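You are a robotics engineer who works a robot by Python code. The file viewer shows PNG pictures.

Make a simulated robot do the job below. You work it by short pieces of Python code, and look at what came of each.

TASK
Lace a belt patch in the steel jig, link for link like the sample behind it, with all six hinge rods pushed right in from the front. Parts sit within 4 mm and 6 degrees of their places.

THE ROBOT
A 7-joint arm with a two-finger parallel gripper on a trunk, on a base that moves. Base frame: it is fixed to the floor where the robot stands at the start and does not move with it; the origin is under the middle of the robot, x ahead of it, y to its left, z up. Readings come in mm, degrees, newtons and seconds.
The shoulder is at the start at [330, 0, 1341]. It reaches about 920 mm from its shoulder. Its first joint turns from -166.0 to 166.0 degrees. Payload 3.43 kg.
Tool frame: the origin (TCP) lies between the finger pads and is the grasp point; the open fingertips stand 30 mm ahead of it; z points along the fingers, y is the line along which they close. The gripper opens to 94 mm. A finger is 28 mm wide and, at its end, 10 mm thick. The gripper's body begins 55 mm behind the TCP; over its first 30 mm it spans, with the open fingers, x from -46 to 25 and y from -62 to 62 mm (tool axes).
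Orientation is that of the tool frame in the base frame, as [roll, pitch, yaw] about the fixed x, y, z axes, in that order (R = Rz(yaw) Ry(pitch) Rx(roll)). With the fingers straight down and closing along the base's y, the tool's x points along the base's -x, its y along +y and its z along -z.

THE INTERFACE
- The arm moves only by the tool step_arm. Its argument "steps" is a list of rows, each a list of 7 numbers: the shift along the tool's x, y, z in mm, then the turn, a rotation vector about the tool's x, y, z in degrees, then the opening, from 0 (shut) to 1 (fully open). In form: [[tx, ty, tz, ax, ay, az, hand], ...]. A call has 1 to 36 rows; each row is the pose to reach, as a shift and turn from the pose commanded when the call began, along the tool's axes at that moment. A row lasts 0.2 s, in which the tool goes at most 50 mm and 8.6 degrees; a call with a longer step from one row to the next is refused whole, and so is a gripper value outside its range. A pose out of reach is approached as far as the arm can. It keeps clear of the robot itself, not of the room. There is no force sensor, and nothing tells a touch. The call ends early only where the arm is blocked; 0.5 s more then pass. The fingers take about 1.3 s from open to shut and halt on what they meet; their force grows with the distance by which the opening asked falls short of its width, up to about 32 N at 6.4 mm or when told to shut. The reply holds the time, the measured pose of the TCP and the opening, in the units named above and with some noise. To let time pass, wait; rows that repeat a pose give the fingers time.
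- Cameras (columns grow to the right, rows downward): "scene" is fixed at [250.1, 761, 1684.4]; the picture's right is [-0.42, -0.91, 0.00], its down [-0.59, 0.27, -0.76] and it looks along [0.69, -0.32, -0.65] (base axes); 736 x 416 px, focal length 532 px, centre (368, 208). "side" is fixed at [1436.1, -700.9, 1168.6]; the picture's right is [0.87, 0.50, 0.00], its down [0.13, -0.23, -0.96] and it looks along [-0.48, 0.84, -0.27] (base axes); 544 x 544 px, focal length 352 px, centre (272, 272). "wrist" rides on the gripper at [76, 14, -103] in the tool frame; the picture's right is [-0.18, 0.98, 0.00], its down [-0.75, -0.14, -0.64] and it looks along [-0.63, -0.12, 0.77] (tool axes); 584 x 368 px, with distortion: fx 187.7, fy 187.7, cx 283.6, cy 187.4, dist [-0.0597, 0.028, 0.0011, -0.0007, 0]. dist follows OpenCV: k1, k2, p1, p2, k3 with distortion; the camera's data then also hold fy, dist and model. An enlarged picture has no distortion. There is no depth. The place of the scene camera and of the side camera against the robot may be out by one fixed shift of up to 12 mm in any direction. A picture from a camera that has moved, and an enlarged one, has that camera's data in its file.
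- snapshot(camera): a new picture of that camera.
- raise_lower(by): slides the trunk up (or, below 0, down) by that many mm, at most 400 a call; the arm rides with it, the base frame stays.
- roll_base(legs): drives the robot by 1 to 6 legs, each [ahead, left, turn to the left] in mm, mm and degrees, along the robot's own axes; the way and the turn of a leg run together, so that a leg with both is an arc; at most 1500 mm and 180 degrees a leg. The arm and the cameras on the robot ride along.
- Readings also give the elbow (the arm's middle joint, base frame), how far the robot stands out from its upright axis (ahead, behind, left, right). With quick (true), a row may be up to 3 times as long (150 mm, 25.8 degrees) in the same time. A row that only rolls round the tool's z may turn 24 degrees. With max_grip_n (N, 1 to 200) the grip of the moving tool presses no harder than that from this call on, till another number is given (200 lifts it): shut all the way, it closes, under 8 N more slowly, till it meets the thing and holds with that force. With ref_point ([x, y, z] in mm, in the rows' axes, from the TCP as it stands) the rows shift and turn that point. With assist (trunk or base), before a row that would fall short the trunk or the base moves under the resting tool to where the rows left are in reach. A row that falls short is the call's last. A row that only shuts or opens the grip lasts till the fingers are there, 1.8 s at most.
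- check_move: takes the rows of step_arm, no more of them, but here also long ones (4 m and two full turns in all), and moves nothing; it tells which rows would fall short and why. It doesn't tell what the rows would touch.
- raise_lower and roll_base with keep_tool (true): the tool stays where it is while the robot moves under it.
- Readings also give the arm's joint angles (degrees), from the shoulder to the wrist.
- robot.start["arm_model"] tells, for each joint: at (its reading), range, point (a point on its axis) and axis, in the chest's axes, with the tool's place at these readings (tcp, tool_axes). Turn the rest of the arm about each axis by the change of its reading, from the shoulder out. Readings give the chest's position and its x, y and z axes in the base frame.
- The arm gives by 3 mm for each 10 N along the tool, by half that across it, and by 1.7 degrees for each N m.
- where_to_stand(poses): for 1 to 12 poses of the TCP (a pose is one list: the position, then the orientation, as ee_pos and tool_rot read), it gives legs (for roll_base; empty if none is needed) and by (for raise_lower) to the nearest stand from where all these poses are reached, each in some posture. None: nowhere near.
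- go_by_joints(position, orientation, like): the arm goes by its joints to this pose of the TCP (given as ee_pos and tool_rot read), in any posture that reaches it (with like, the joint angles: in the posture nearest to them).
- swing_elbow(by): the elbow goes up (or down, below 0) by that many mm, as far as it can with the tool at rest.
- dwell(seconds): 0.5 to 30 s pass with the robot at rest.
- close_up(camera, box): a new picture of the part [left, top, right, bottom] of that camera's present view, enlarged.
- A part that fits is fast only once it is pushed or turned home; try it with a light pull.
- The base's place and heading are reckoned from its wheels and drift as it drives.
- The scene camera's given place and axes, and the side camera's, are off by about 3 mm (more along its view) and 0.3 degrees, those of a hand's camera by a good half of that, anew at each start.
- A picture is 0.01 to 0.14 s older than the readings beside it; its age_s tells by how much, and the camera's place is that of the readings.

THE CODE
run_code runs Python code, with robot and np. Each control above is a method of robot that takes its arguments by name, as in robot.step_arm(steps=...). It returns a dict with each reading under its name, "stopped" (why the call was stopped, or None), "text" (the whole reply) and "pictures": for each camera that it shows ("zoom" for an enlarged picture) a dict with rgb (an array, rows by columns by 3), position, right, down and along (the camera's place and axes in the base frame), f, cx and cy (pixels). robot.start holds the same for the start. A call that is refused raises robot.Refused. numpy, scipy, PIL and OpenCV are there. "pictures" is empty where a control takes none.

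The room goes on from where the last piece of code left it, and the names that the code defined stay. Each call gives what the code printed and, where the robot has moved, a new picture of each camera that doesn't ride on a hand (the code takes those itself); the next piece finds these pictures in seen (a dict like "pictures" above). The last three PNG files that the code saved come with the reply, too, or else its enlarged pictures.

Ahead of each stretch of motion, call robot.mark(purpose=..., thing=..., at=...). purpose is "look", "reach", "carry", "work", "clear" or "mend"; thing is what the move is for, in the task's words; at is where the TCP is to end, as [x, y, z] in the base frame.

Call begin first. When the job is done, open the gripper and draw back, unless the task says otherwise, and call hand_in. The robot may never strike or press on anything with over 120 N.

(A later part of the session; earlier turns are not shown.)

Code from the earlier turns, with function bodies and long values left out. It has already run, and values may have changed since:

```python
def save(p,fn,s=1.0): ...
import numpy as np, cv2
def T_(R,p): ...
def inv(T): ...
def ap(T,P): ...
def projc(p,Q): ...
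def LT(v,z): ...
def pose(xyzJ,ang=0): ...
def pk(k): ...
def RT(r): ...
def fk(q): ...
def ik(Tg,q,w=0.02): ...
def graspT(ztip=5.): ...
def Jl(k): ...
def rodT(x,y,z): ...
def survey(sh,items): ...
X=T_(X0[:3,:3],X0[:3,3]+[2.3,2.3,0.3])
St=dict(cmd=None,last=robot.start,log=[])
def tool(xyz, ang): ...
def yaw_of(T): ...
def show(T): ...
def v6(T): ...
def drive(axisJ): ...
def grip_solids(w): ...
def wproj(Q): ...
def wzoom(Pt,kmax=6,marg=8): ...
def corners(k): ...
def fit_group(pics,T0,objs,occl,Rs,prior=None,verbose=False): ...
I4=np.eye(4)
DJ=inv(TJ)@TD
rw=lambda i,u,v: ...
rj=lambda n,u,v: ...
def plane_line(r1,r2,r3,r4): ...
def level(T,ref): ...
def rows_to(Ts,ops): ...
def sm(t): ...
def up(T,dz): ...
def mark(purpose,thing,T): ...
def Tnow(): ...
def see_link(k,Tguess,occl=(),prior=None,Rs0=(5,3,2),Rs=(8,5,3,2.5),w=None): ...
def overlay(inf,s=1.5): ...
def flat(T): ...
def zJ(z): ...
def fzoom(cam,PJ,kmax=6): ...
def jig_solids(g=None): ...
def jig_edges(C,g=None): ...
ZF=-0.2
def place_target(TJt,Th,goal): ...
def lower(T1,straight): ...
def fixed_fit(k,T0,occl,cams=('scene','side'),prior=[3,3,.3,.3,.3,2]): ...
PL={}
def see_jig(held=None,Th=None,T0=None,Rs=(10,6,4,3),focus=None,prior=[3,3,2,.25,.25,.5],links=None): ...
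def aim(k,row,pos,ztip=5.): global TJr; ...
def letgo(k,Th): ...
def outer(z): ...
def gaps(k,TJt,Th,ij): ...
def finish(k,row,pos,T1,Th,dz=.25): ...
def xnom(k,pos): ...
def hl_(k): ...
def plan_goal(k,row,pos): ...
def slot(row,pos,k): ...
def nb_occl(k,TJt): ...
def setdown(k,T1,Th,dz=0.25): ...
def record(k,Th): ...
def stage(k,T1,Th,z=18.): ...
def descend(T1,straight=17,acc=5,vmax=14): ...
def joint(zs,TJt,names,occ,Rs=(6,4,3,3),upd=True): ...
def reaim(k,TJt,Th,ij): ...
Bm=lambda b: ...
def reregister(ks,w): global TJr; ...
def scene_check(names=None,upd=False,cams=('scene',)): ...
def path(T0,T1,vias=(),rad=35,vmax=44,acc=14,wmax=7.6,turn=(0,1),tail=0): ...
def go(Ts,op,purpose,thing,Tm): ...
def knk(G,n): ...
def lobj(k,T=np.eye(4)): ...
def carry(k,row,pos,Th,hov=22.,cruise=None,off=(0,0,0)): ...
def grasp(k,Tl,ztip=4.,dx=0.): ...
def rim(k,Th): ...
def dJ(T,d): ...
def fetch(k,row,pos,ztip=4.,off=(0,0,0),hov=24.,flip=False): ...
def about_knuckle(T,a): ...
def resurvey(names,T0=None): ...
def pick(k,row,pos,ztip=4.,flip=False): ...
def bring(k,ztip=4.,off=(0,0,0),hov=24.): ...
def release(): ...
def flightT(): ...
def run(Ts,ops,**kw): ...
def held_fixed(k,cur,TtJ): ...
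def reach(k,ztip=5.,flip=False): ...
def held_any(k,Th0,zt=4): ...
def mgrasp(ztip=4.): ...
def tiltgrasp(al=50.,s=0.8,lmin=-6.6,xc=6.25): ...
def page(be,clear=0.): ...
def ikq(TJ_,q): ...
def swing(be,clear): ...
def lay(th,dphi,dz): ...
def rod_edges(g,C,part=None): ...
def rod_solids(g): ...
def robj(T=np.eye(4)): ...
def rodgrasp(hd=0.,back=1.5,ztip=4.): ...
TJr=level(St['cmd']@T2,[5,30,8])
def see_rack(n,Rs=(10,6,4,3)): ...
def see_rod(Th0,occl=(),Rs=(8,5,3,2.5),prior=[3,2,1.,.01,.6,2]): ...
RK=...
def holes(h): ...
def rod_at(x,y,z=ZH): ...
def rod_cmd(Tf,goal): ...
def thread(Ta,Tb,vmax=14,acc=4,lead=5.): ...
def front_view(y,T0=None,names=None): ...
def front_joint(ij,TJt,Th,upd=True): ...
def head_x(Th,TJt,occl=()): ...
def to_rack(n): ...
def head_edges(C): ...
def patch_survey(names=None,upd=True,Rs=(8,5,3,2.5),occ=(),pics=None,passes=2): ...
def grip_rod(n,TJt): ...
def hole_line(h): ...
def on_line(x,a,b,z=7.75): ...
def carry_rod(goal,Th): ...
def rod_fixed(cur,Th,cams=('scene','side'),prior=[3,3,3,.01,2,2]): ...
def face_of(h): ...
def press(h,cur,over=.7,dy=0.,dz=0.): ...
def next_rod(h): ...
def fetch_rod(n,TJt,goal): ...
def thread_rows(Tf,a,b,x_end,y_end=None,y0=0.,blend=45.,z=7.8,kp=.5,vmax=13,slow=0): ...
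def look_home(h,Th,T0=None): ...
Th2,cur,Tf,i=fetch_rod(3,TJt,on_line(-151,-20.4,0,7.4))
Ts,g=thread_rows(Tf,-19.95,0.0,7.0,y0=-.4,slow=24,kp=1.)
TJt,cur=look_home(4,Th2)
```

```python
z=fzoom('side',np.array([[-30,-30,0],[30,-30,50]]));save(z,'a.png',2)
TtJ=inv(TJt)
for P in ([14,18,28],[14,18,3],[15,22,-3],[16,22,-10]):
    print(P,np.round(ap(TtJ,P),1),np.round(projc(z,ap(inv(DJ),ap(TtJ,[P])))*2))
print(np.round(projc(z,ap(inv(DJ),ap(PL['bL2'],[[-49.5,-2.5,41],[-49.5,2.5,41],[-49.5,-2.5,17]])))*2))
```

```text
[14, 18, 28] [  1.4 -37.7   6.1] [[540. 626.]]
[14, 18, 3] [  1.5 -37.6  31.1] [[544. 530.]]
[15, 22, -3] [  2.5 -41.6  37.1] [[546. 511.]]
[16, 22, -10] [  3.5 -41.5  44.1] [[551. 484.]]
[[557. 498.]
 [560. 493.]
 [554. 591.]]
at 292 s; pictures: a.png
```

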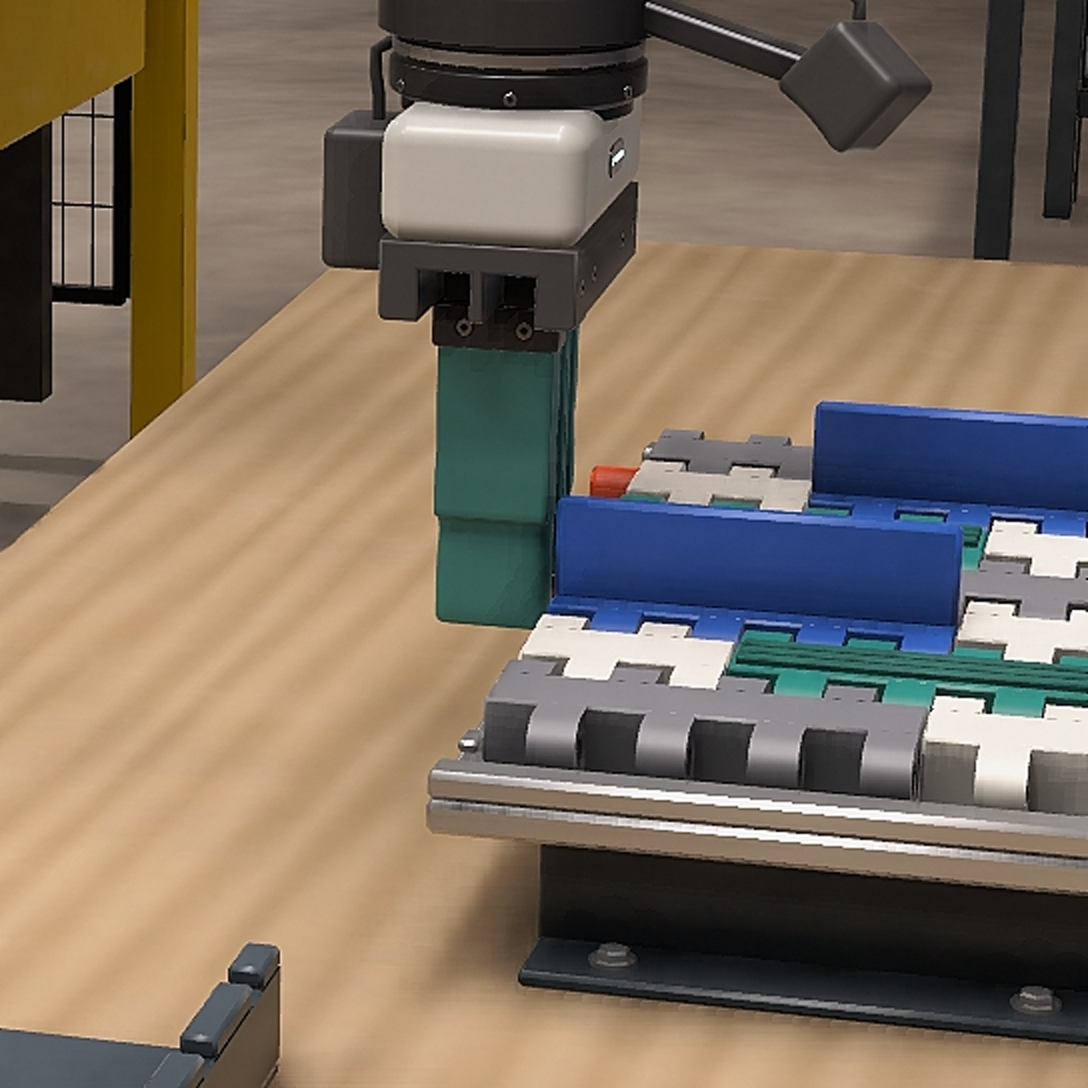

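```python
PL['yL3']=LT([104.5,.8,.3],ZF)
TJt=next_rod(4)
```

```text
t 292.7 J [ -12.52  -20.91   32.78 -179.9     0.2     0.  ] err [ 0.05  1.01  0.52  0.1  -0.14  0.2 ] w 22.3 q [-40.  82. 119.  76. -89. -60. 142.] stopped None
t 296.2 J [-151.88 -400.89   32.08 -179.9     0.2     0.  ] err [ 1.71  1.86 -0.75  0.1  -0.2  -0.  ] w 22.3 q [  6.  77. 112.  73. -83. -66.  98.] stopped None
rod from the grasp [-1.52  0.85 22.16  0.01  0.02  0.04] shift [-1.51 -0.86 -0.15  0.01 -0.02 -0.04] 230 233 0.13
gS1 (1, 'b') [129.35 121.07   0.2 ] was [129.35 121.07   0.2 ] 344 0.26
yL1 (1, 'f') [ 54.87 120.     0.52] was [ 54.87 119.99   0.52] 701 0.23
bL1 (2, 'b') [104.31  81.41   0.54] was [104.31  81.41   0.54] 473 0.34
wS2 (2, 'f') [30.12 80.79  0.4 ] was [30.12 80.79  0.4 ] 330 0.28
wS1 (3, 'b') [129.37  41.83  -0.2 ] was [129.37  41.83  -0.19] 279 0.3
gL1 (3, 'f') [55.12 41.55  0.07] was [55.1  41.54  0.06] 635 0.31
yL3 (4, 'b') [104.44   1.06   0.18] was [104.5   0.8   0.3] 560 0.26
gS2 (4, 'f') [30.12  1.03 -0.12] was [30.05  0.21  0.  ] 397 0.35
wS4 (5, 'b') [129.21 -38.84  -0.61] was [129.   -40.58  -0.18] 225 0.2
bL2 (5, 'f') [ 54.96 -38.82  -0.44] was [ 54.71 -39.71  -0.05] 525 0.31
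gL2 (6, 'b') [104.3  -79.7   -0.27] was [104.3  -79.71  -0.27] 408 0.34
wS3 (6, 'f') [ 29.95 -80.1    0.34] was [ 29.96 -80.03   0.36] 382 0.28
wS5 (7, 'b') [ 128.59 -120.18    0.37] was [ 128.59 -120.19    0.36] 241 0.27
yL2 (7, 'f') [  53.98 -118.92    0.22] was [  53.98 -118.91    0.22] 628 0.22
rod 1 [  5.66 100.21   7.2 ] face [  5.68 100.62   7.7 ] gap 0.02 76 0.16
rod 2 [ 6.07 60.92  7.2 ] face [ 5.79 61.49  7.7 ] gap -0.28 80 0.12
rod 3 [ 6.09 20.53  7.2 ] face [ 5.86 21.08  7.7 ] gap -0.23 113 0.15
rod 4 [  6.14 -19.21   7.2 ] face [  5.81 -18.44   7.7 ] gap -0.33 120 0.12
5 [(11, -60.2), (24, -58.6), (36, -60.1), (49, -58.8), (61, -59.5), (74, -59.0), (86, -59.6), (99, -59.2), (111, -59.7), (123, -58.8), (136, -59.8), (148, -59.0)]
at 296 s; pictures: scene, side, a.png, b.png
```

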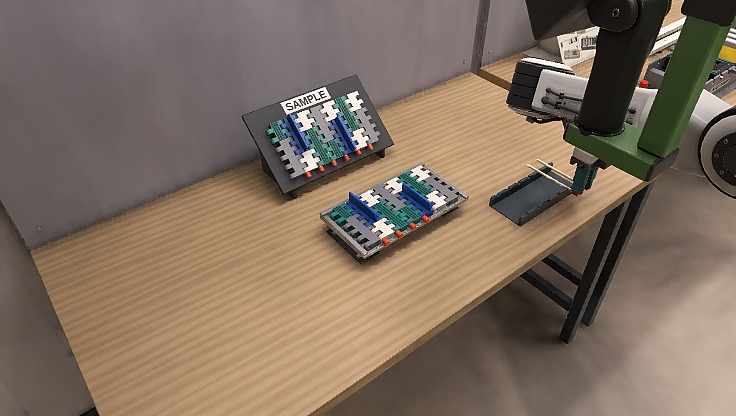

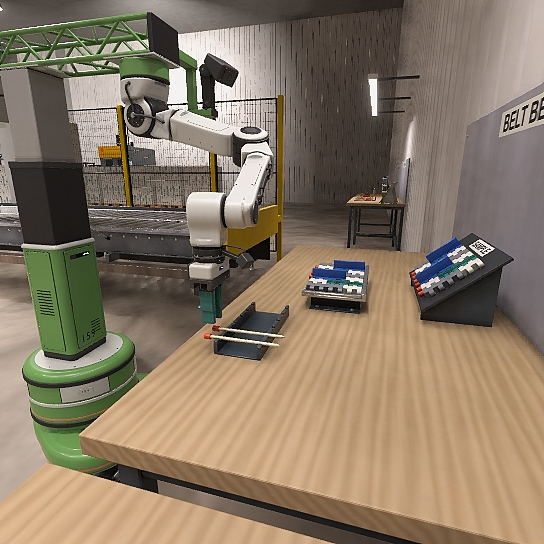

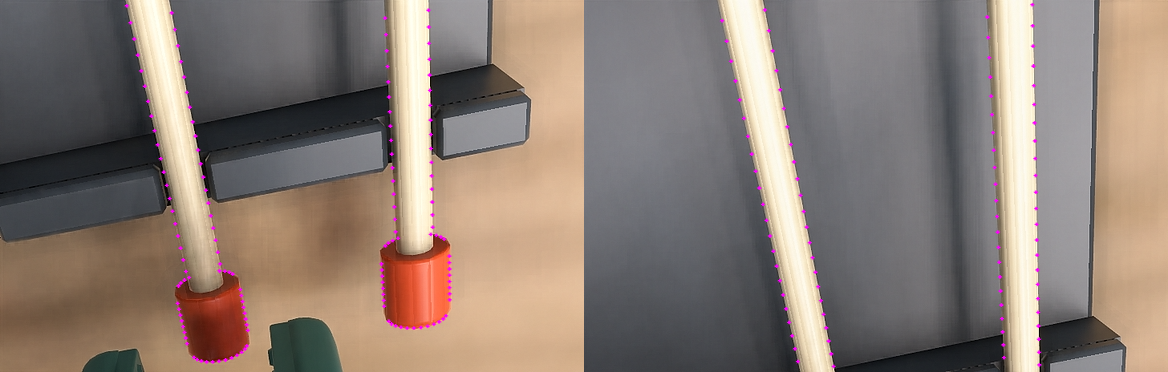

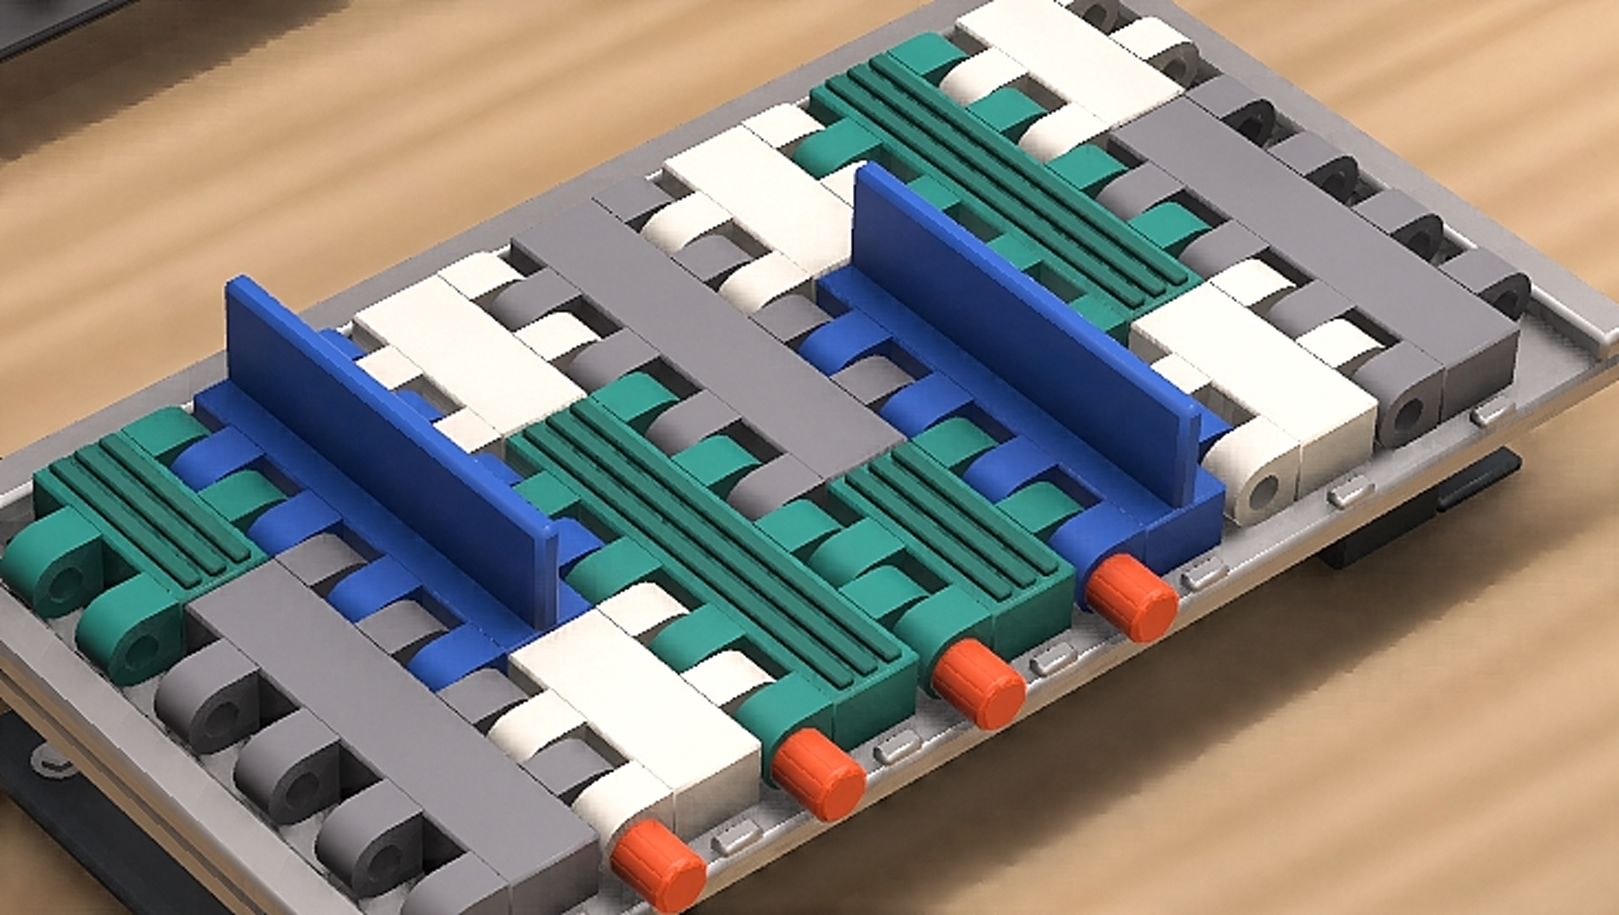

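```python
RGR=rodgrasp(0,3.9,3.7)
Th2,cur,Tf,i=fetch_rod(4,TJt,on_line(-151.5,-59.9,0,7.2))
```

```text
t 298.2 J [-154.8  -399.78   10.08 -179.9     0.2     0.  ] err [ 0.61 -0.11 -0.91  0.1  -0.2  -0.  ] w 11.4 q [  6.  75. 112.  71. -82. -64.  98.] stopped None
in hand [ 0.31 -0.29 -0.    0.    0.   -0.36] 78 0.1
t 302.0 J [-169.09  -61.22   33.18  180.      0.1     0.5 ] err [ 0.61  1.51  0.32 -0.   -0.1  -0.14] w 11.4 q [-41.  89. 130. 108. -75. -52. 108.] stopped None
in hand [ 0.2  -0.27 -0.    0.    0.   -0.34] 75 0.17
expected [-151.6   -59.88    7.2    -0.      0.      0.03] rod [-150.39  -58.7     6.93   -0.     -0.03    0.2 ] tip [ -3.39 -58.18   7.01] 274 274 0.12
at 302 s; pictures: scene, side, a.png, b.png, c.png
```

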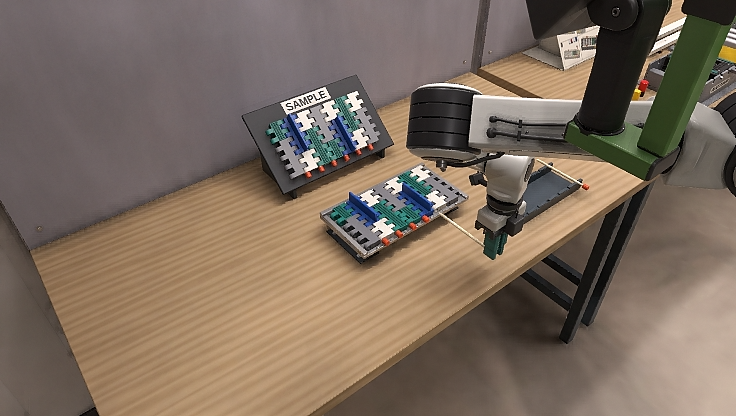

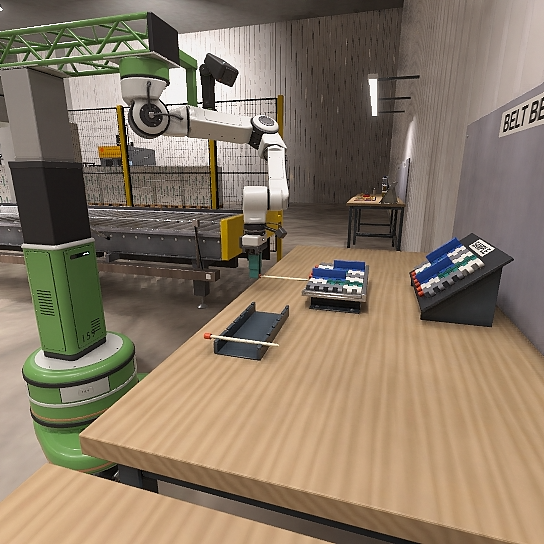

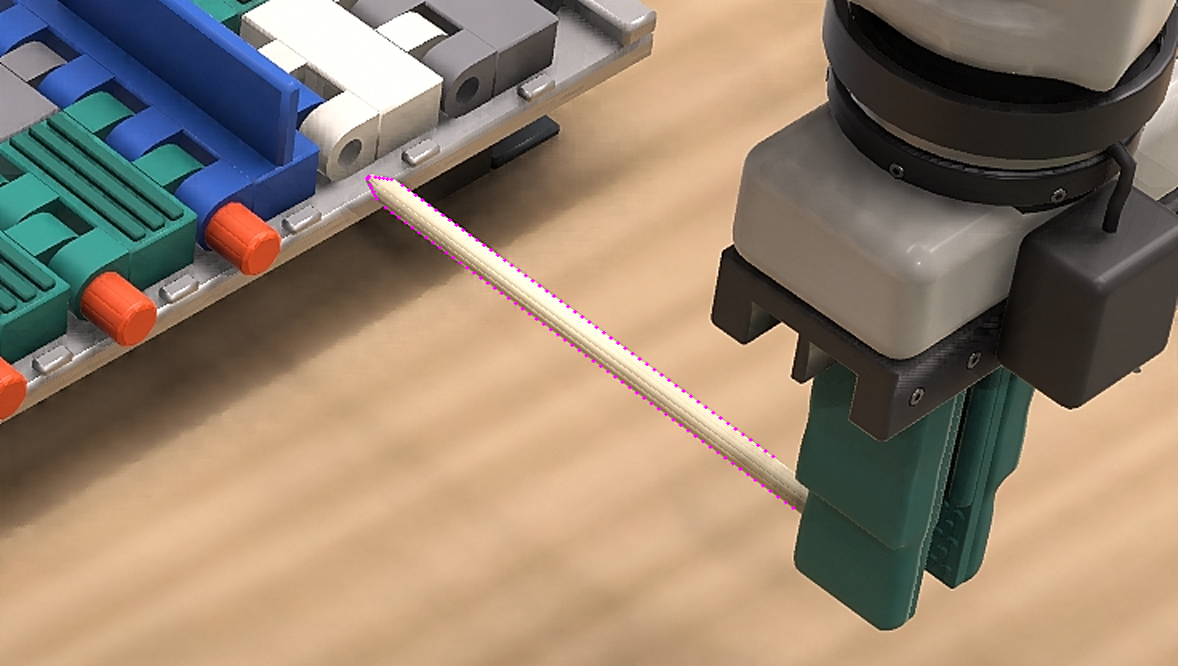

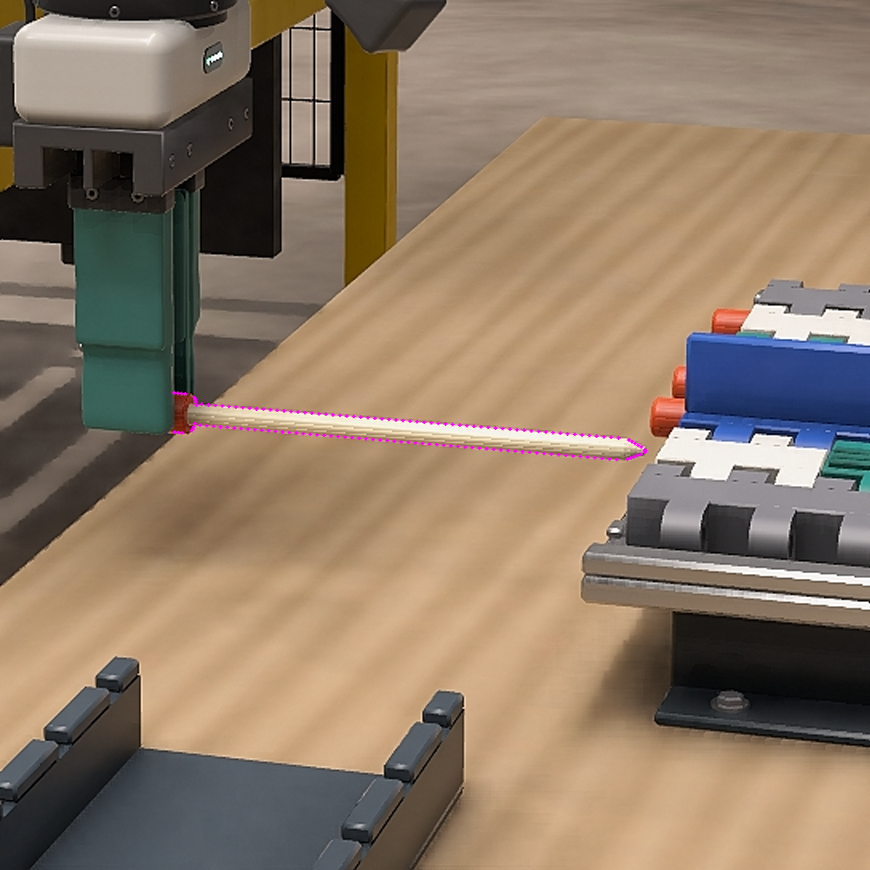

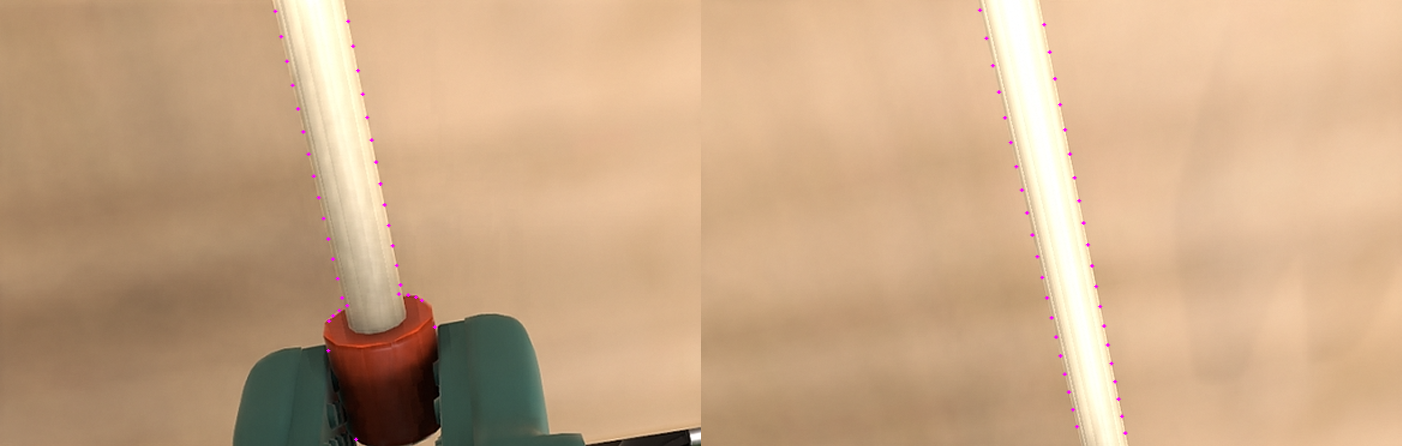

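```python
Ts,g=thread_rows(Tf,-59.8,0.0,7.2,y0=0,slow=24,kp=1.)
r=go(Ts,0.,'work','hinge rod',Ts[-1])
PL['wS3']=LT([30.2,-79.6,0],ZF)
TJt,cur=look_home(5,Th2)
```

```text
t 306.1 J [-11.85 -61.09  33.48 179.9    0.     0.  ] err [ 0.26  0.34  0.89 -0.1   0.03  0.16] w 11.4 q [-34.  84. 123.  76. -93. -56. 138.] stopped None
joint e 0.25 jig pts 4 frame change [-0.22 -0.44  0.22  0.34  0.55  0.1 ]
   yL3 [104.44   2.24   0.4 ] change [0.   1.19 0.22] 46
   gS2 [30.25  1.56 -0.26] change [ 0.13  0.53 -0.14] 100
   bL2 [ 54.71 -40.01  -0.16] change [-0.25 -1.19  0.28] 413
   gL2 [104.31 -79.63  -0.36] change [ 0.01  0.07 -0.08] 77
   wS3 [ 29.95 -79.84  -0.37] change [-0.25 -0.24 -0.37] 245
   yL2 [  54.02 -119.44    0.44] change [ 0.04 -0.52  0.22] 148
head in hand [ 0.45 -0.27 -0.  ] rod in J [  6.3  -59.45   8.11  -0.19   0.19  -0.43] face [  5.78 -59.68   7.7 ] by cmd [  6.23 -60.98   8.07]
at 306 s; pictures: scene, side, a.png, b.png
```

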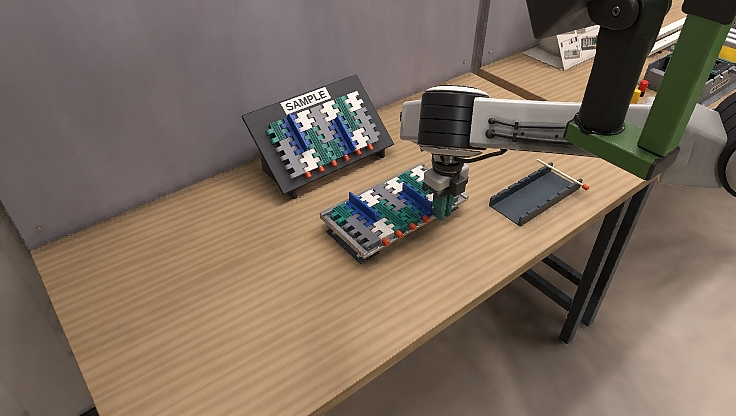

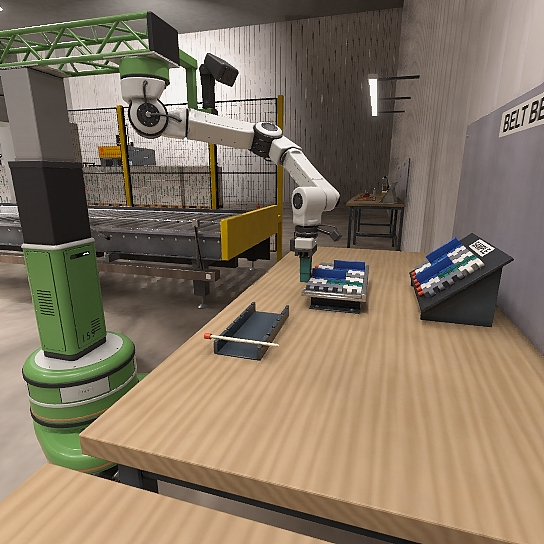

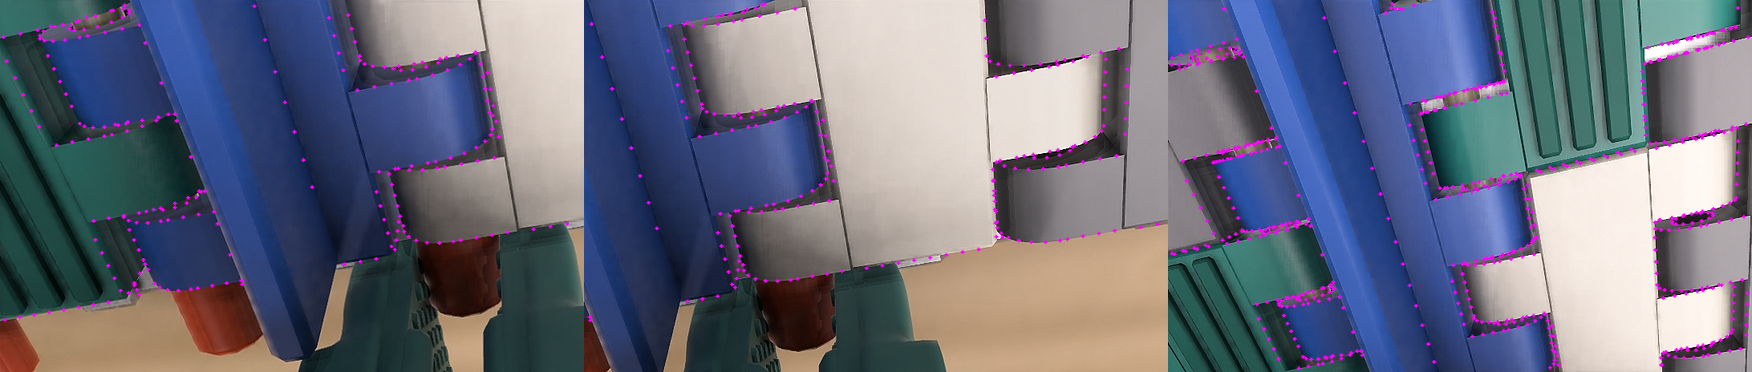

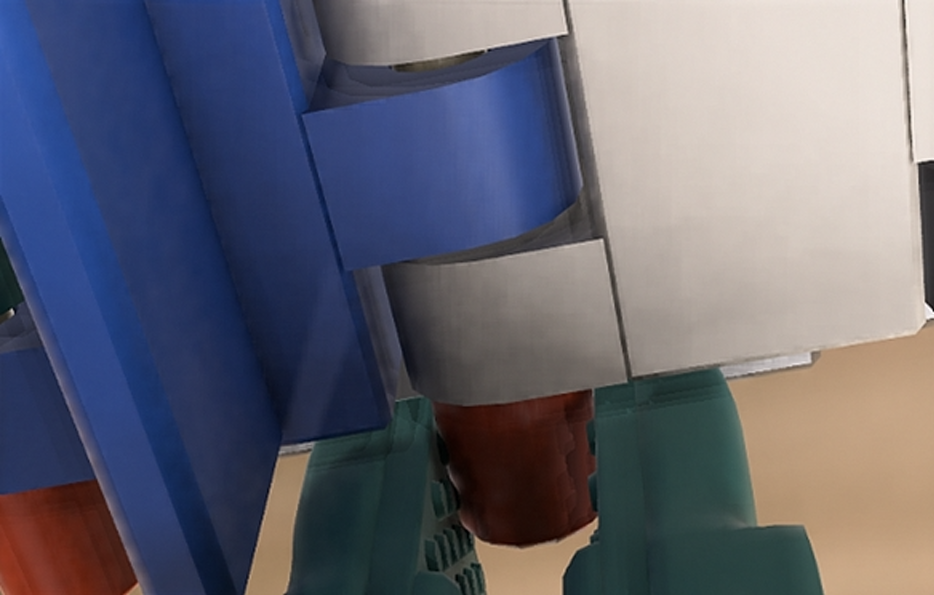

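```python
PL['bL2']=LT([54.9,-39.3,-.2],ZF)
TJt=next_rod(5)
T0=inv(St['cmd'])@TJr@RK[5]@T_(I4[:3,:3],[-1.5,-.85,-.45])
zs=[wzoom(ap(T0,[[-16,-12,0],[-16,12,0],[35,-12,0],[35,12,0]]),marg=2),wzoom(ap(T0,[[35,-12,0],[35,12,0],[85,-12,0],[85,12,0]]),marg=2)]
T,inf=fit_group([(z,X) for z in zs],T0,[robj()],[(I4,grip_solids(22))],(10,6,4,3),prior=[3,3,.02,.01,.02,1]);inf['zs']=zs
print('single rod',v6(T@RGR),inf['e']);TJt=T@inv(RK[5]);save(overlay(inf,1.2),'c.png')
```

```text
t 306.8 J [-13.01 -61.63  35.18 179.9    0.1    0.  ] err [-0.91  0.88 -0.81 -0.1  -0.07  0.16] w 22.6 q [-34.  84. 123.  76. -93. -56. 138.] stopped None
t 310.3 J [-153.52 -440.42   30.68  179.9     0.1     0.  ] err [ 0.43  1.49  0.65 -0.1  -0.1  -0.  ] w 22.6 q [ 13.  79. 116.  66. -90. -62.  99.] stopped None
rod from the grasp [-1.45  0.87 23.42  0.39  0.    0.03] shift [-1.45 -0.7  -1.42  0.39 -0.   -0.03] 117 119 0.1
gS1 (1, 'b') [129.35 121.07   0.2 ] was [129.35 121.07   0.2 ] 344 0.27
yL1 (1, 'f') [ 54.87 119.99   0.52] was [ 54.87 120.     0.52] 698 0.24
bL1 (2, 'b') [104.3   81.41   0.54] was [104.31  81.41   0.54] 473 0.34
wS2 (2, 'f') [30.12 80.79  0.4 ] was [30.12 80.79  0.4 ] 330 0.27
wS1 (3, 'b') [129.37  41.83  -0.2 ] was [129.37  41.83  -0.2 ] 279 0.31
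gL1 (3, 'f') [55.12 41.56  0.08] was [55.12 41.55  0.07] 635 0.3
yL3 (4, 'b') [104.43   1.02   0.15] was [104.44   1.06   0.18] 570 0.28
gS2 (4, 'f') [30.18  0.61  0.21] was [30.12  1.03 -0.12] 410 0.39
wS4 (5, 'b') [129.13 -39.84   0.96] was [129.21 -38.84  -0.61] 219 0.18
bL2 (5, 'f') [ 54.77 -40.14   0.08] was [ 54.9 -39.3  -0.2] 504 0.33
gL2 (6, 'b') [104.32 -80.29  -0.06] was [104.3  -79.7   -0.27] 407 0.34
wS3 (6, 'f') [ 30.07 -80.22  -0.68] was [ 29.95 -79.84  -0.37] 323 0.41
wS5 (7, 'b') [ 128.59 -120.19    0.36] was [ 128.59 -120.18    0.37] 241 0.27
yL2 (7, 'f') [  54.05 -119.5     0.19] was [  53.98 -118.92    0.22] 627 0.21
rod 1 [  5.67 100.21   7.2 ] face [  5.68 100.62   7.7 ] gap 0.01 76 0.16
rod 2 [ 6.07 60.91  7.2 ] face [ 5.79 61.49  7.7 ] gap -0.28 80 0.12
rod 3 [ 5.52 21.13  7.2 ] face [ 5.8  20.52  7.7 ] gap 0.28 111 0.23
rod 4 [  5.76 -20.02   7.2 ] face [  5.44 -20.21   7.7 ] gap -0.32 120 0.22
rod 5 [  6.12 -59.82   7.2 ] face [  6.01 -59.93   7.7 ] gap -0.11 114 0.18
6 [(10, -99.6), (24, -100.1), (35, -99.6), (49, -100.4), (60, -99.5), (73, -100.3), (85, -99.4), (98, -100.3), (110, -100.3), (123, -100.3), (135, -100.1), (148, -100.3)]
single rod [-1.01  0.72 22.45  0.   -0.    0.08] 0.12
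at 310 s; pictures: scene, side, a.png, b.png, c.png
```

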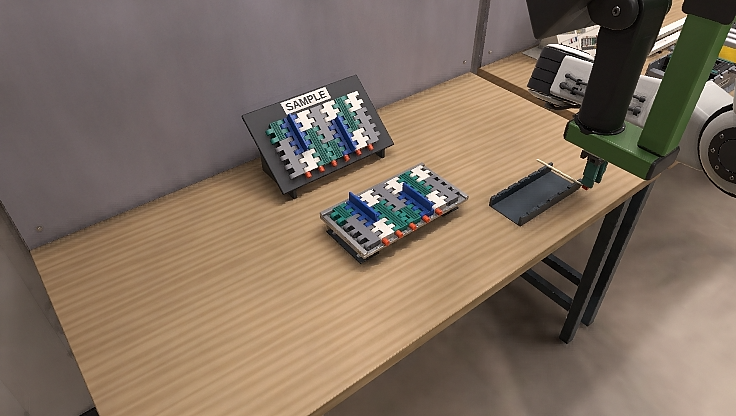

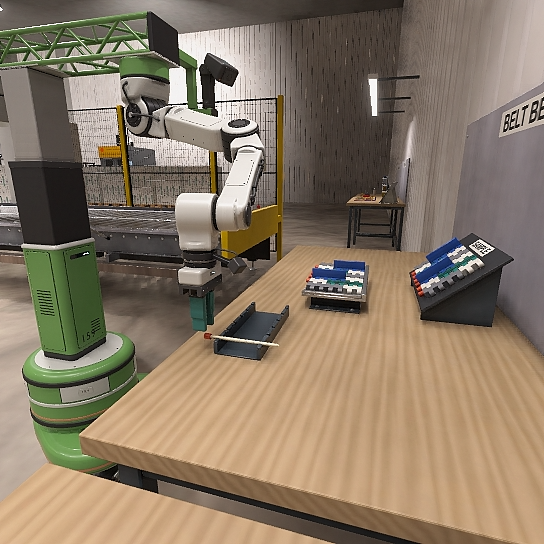

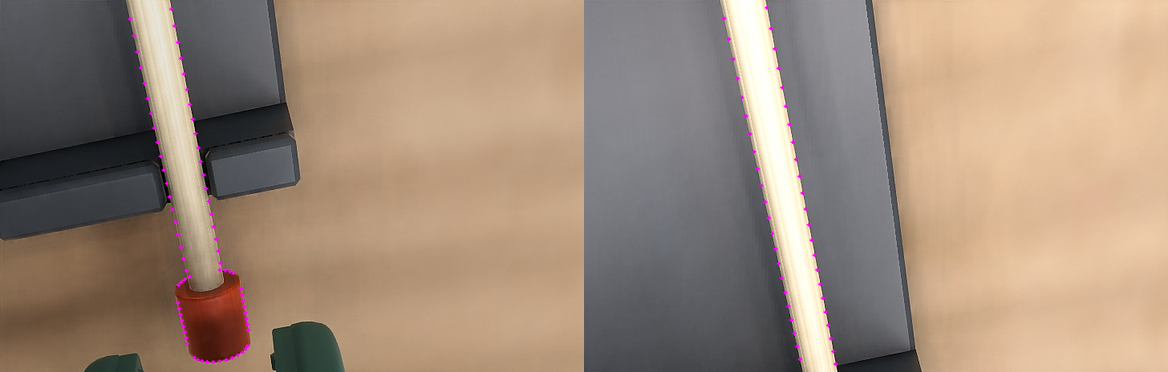

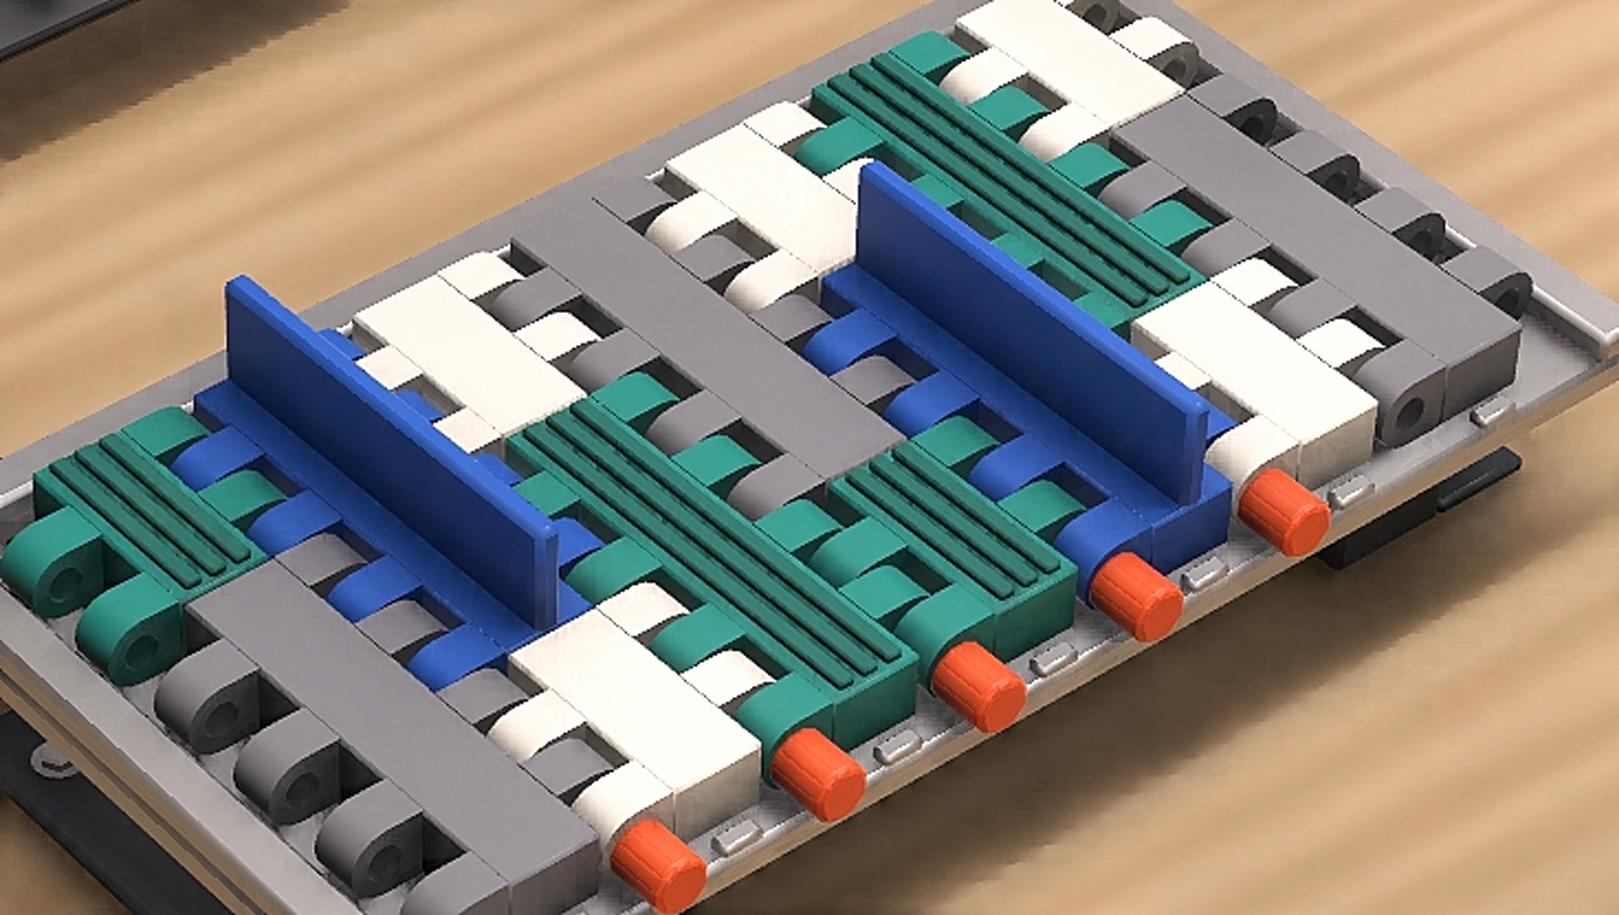

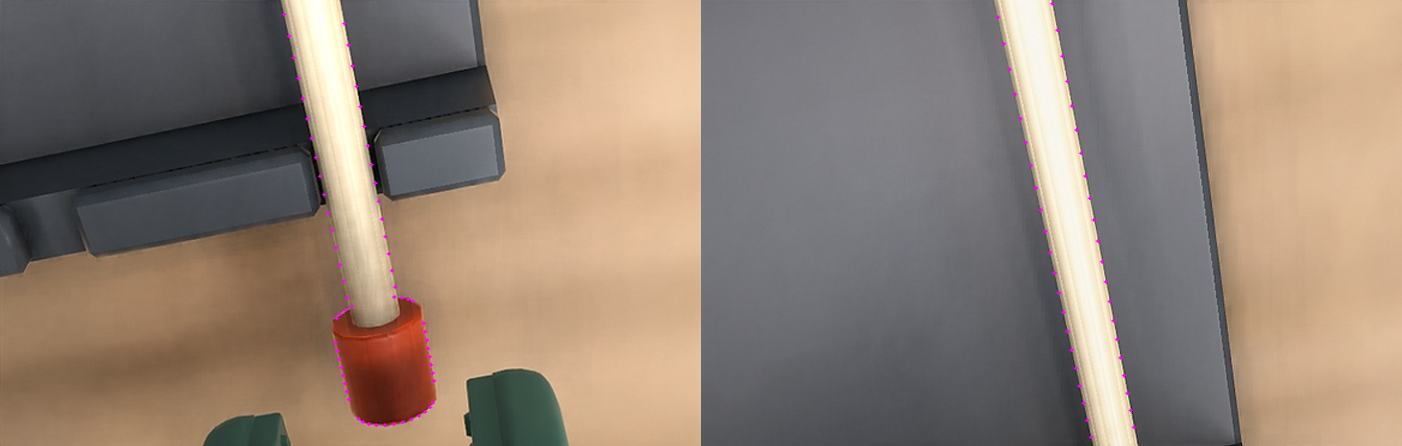

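```python
Th2,cur,Tf,i=fetch_rod(5,TJt,on_line(-151.5,-100.6,0,7.5))
```

```text
t 312.3 J [-154.58 -440.57    9.08  179.9     0.1     0.  ] err [ 0.38  0.92 -0.2  -0.1  -0.1  -0.  ] w 11.5 q [ 14.  76. 116.  62. -89. -61. 101.] stopped None
in hand [-0.5  -0.21  0.   -0.   -0.   -0.23] 74 0.09
t 316.2 J [-168.38 -100.8    33.78  179.9     0.2     0.5 ] err [ 0.52  0.34  0.02 -0.1  -0.2  -0.27] w 11.5 q [-34.  90. 130. 107. -76. -52. 103.] stopped None
in hand [-0.6  -0.21  0.   -0.   -0.   -0.23] 75 0.21
expected [-151.6  -100.59    7.5     0.     -0.      0.01] rod [-150.11 -100.57    7.98   -0.     -0.01    0.1 ] tip [  -3.11 -100.3     8.  ] 272 272 0.1
at 316 s; pictures: scene, side, a.png, b.png, c.png
```

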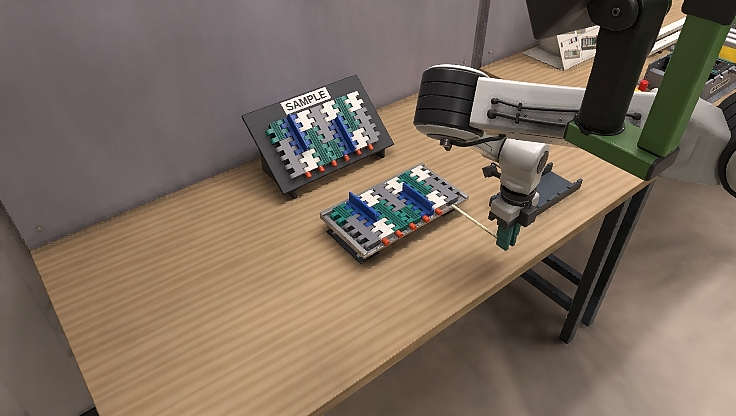

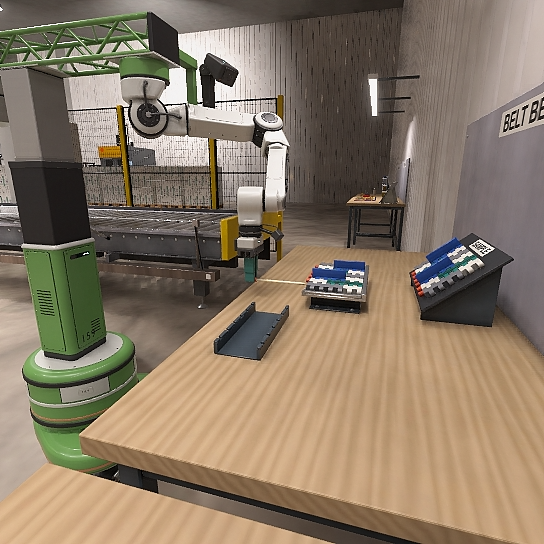

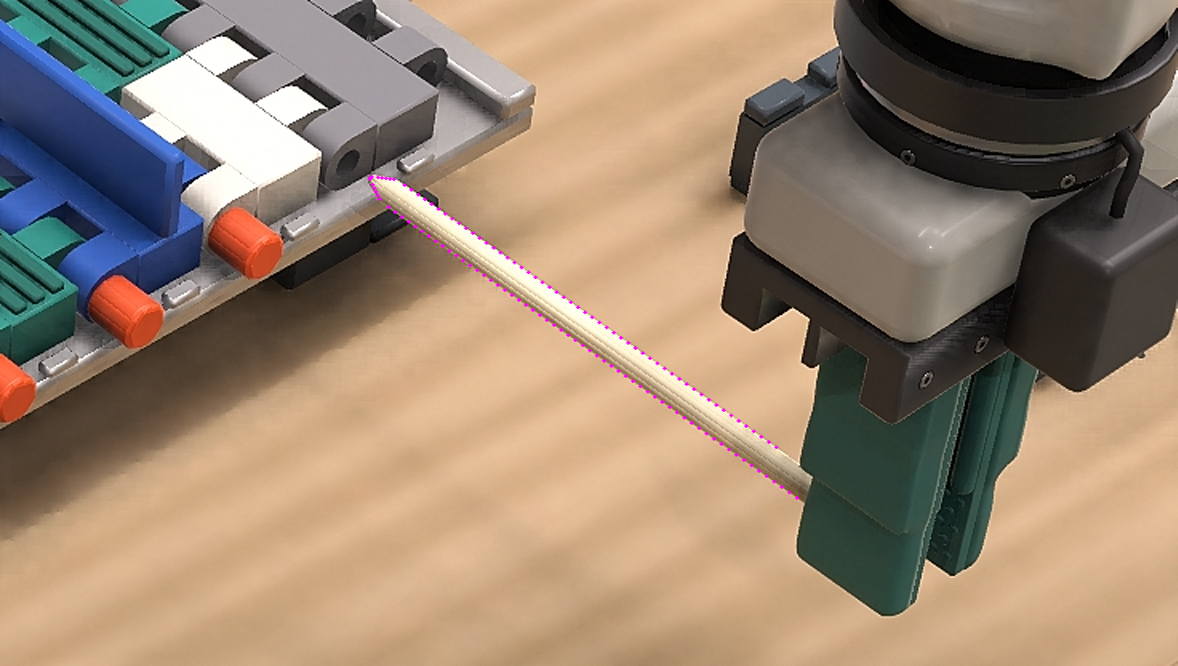

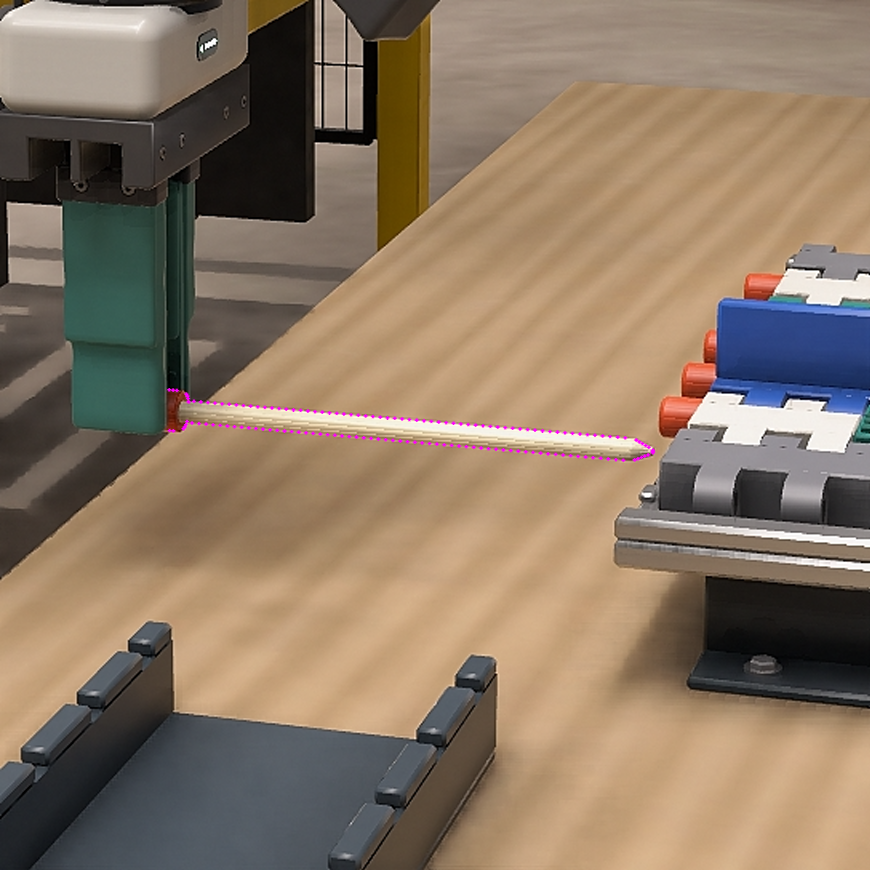

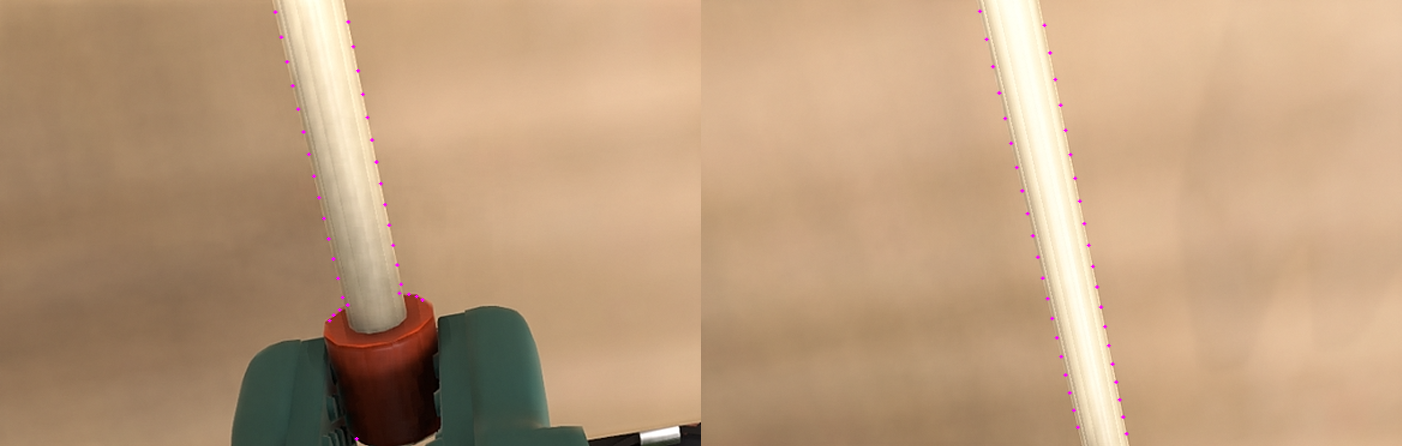

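```python
Ts,g=thread_rows(Tf,-100.2,0.0,6.9,y0=0,slow=20,kp=1.)
r=go(Ts,0.,'work','hinge rod',Ts[-1])
PL['yL2']=LT([54.7,-119.8,0],ZF)
TJt,cur=look_home(6,Th2)
z=fzoom('side',np.array([[-30,-100,0],[30,-100,30]]));save(z,'c.png',2)
```

```text
t 320.0 J [ -12.06 -101.06   33.38  179.9     0.2     0.5 ] err [-0.17  1.01  0.24 -0.1  -0.19 -0.37] w 11.5 q [-29.  84. 123.  74. -94. -56. 134.] stopped None
joint e 0.23 jig pts 26 frame change [-0.28 -1.11 -0.11 -0.01 -0.07  0.1 ]
   bL2 [ 54.88 -40.05   0.2 ] change [0.11 0.09 0.12] 123
   gL2 [104.63 -78.83   0.23] change [0.32 1.46 0.3 ] 115
   wS3 [ 30.15 -79.07  -0.01] change [0.08 1.15 0.67] 267
   yL2 [  54.76 -118.83   -0.19] change [ 0.06  0.97 -0.19] 405
head in hand [-0.64 -0.21  0.  ] rod in J [  5.9  -99.14   7.75  -0.44   0.22   0.22] face [  5.53 -98.67   7.7 ] by cmd [   5.36 -100.23    7.32]
at 320 s; pictures: scene, side, a.png, b.png, c.png
```

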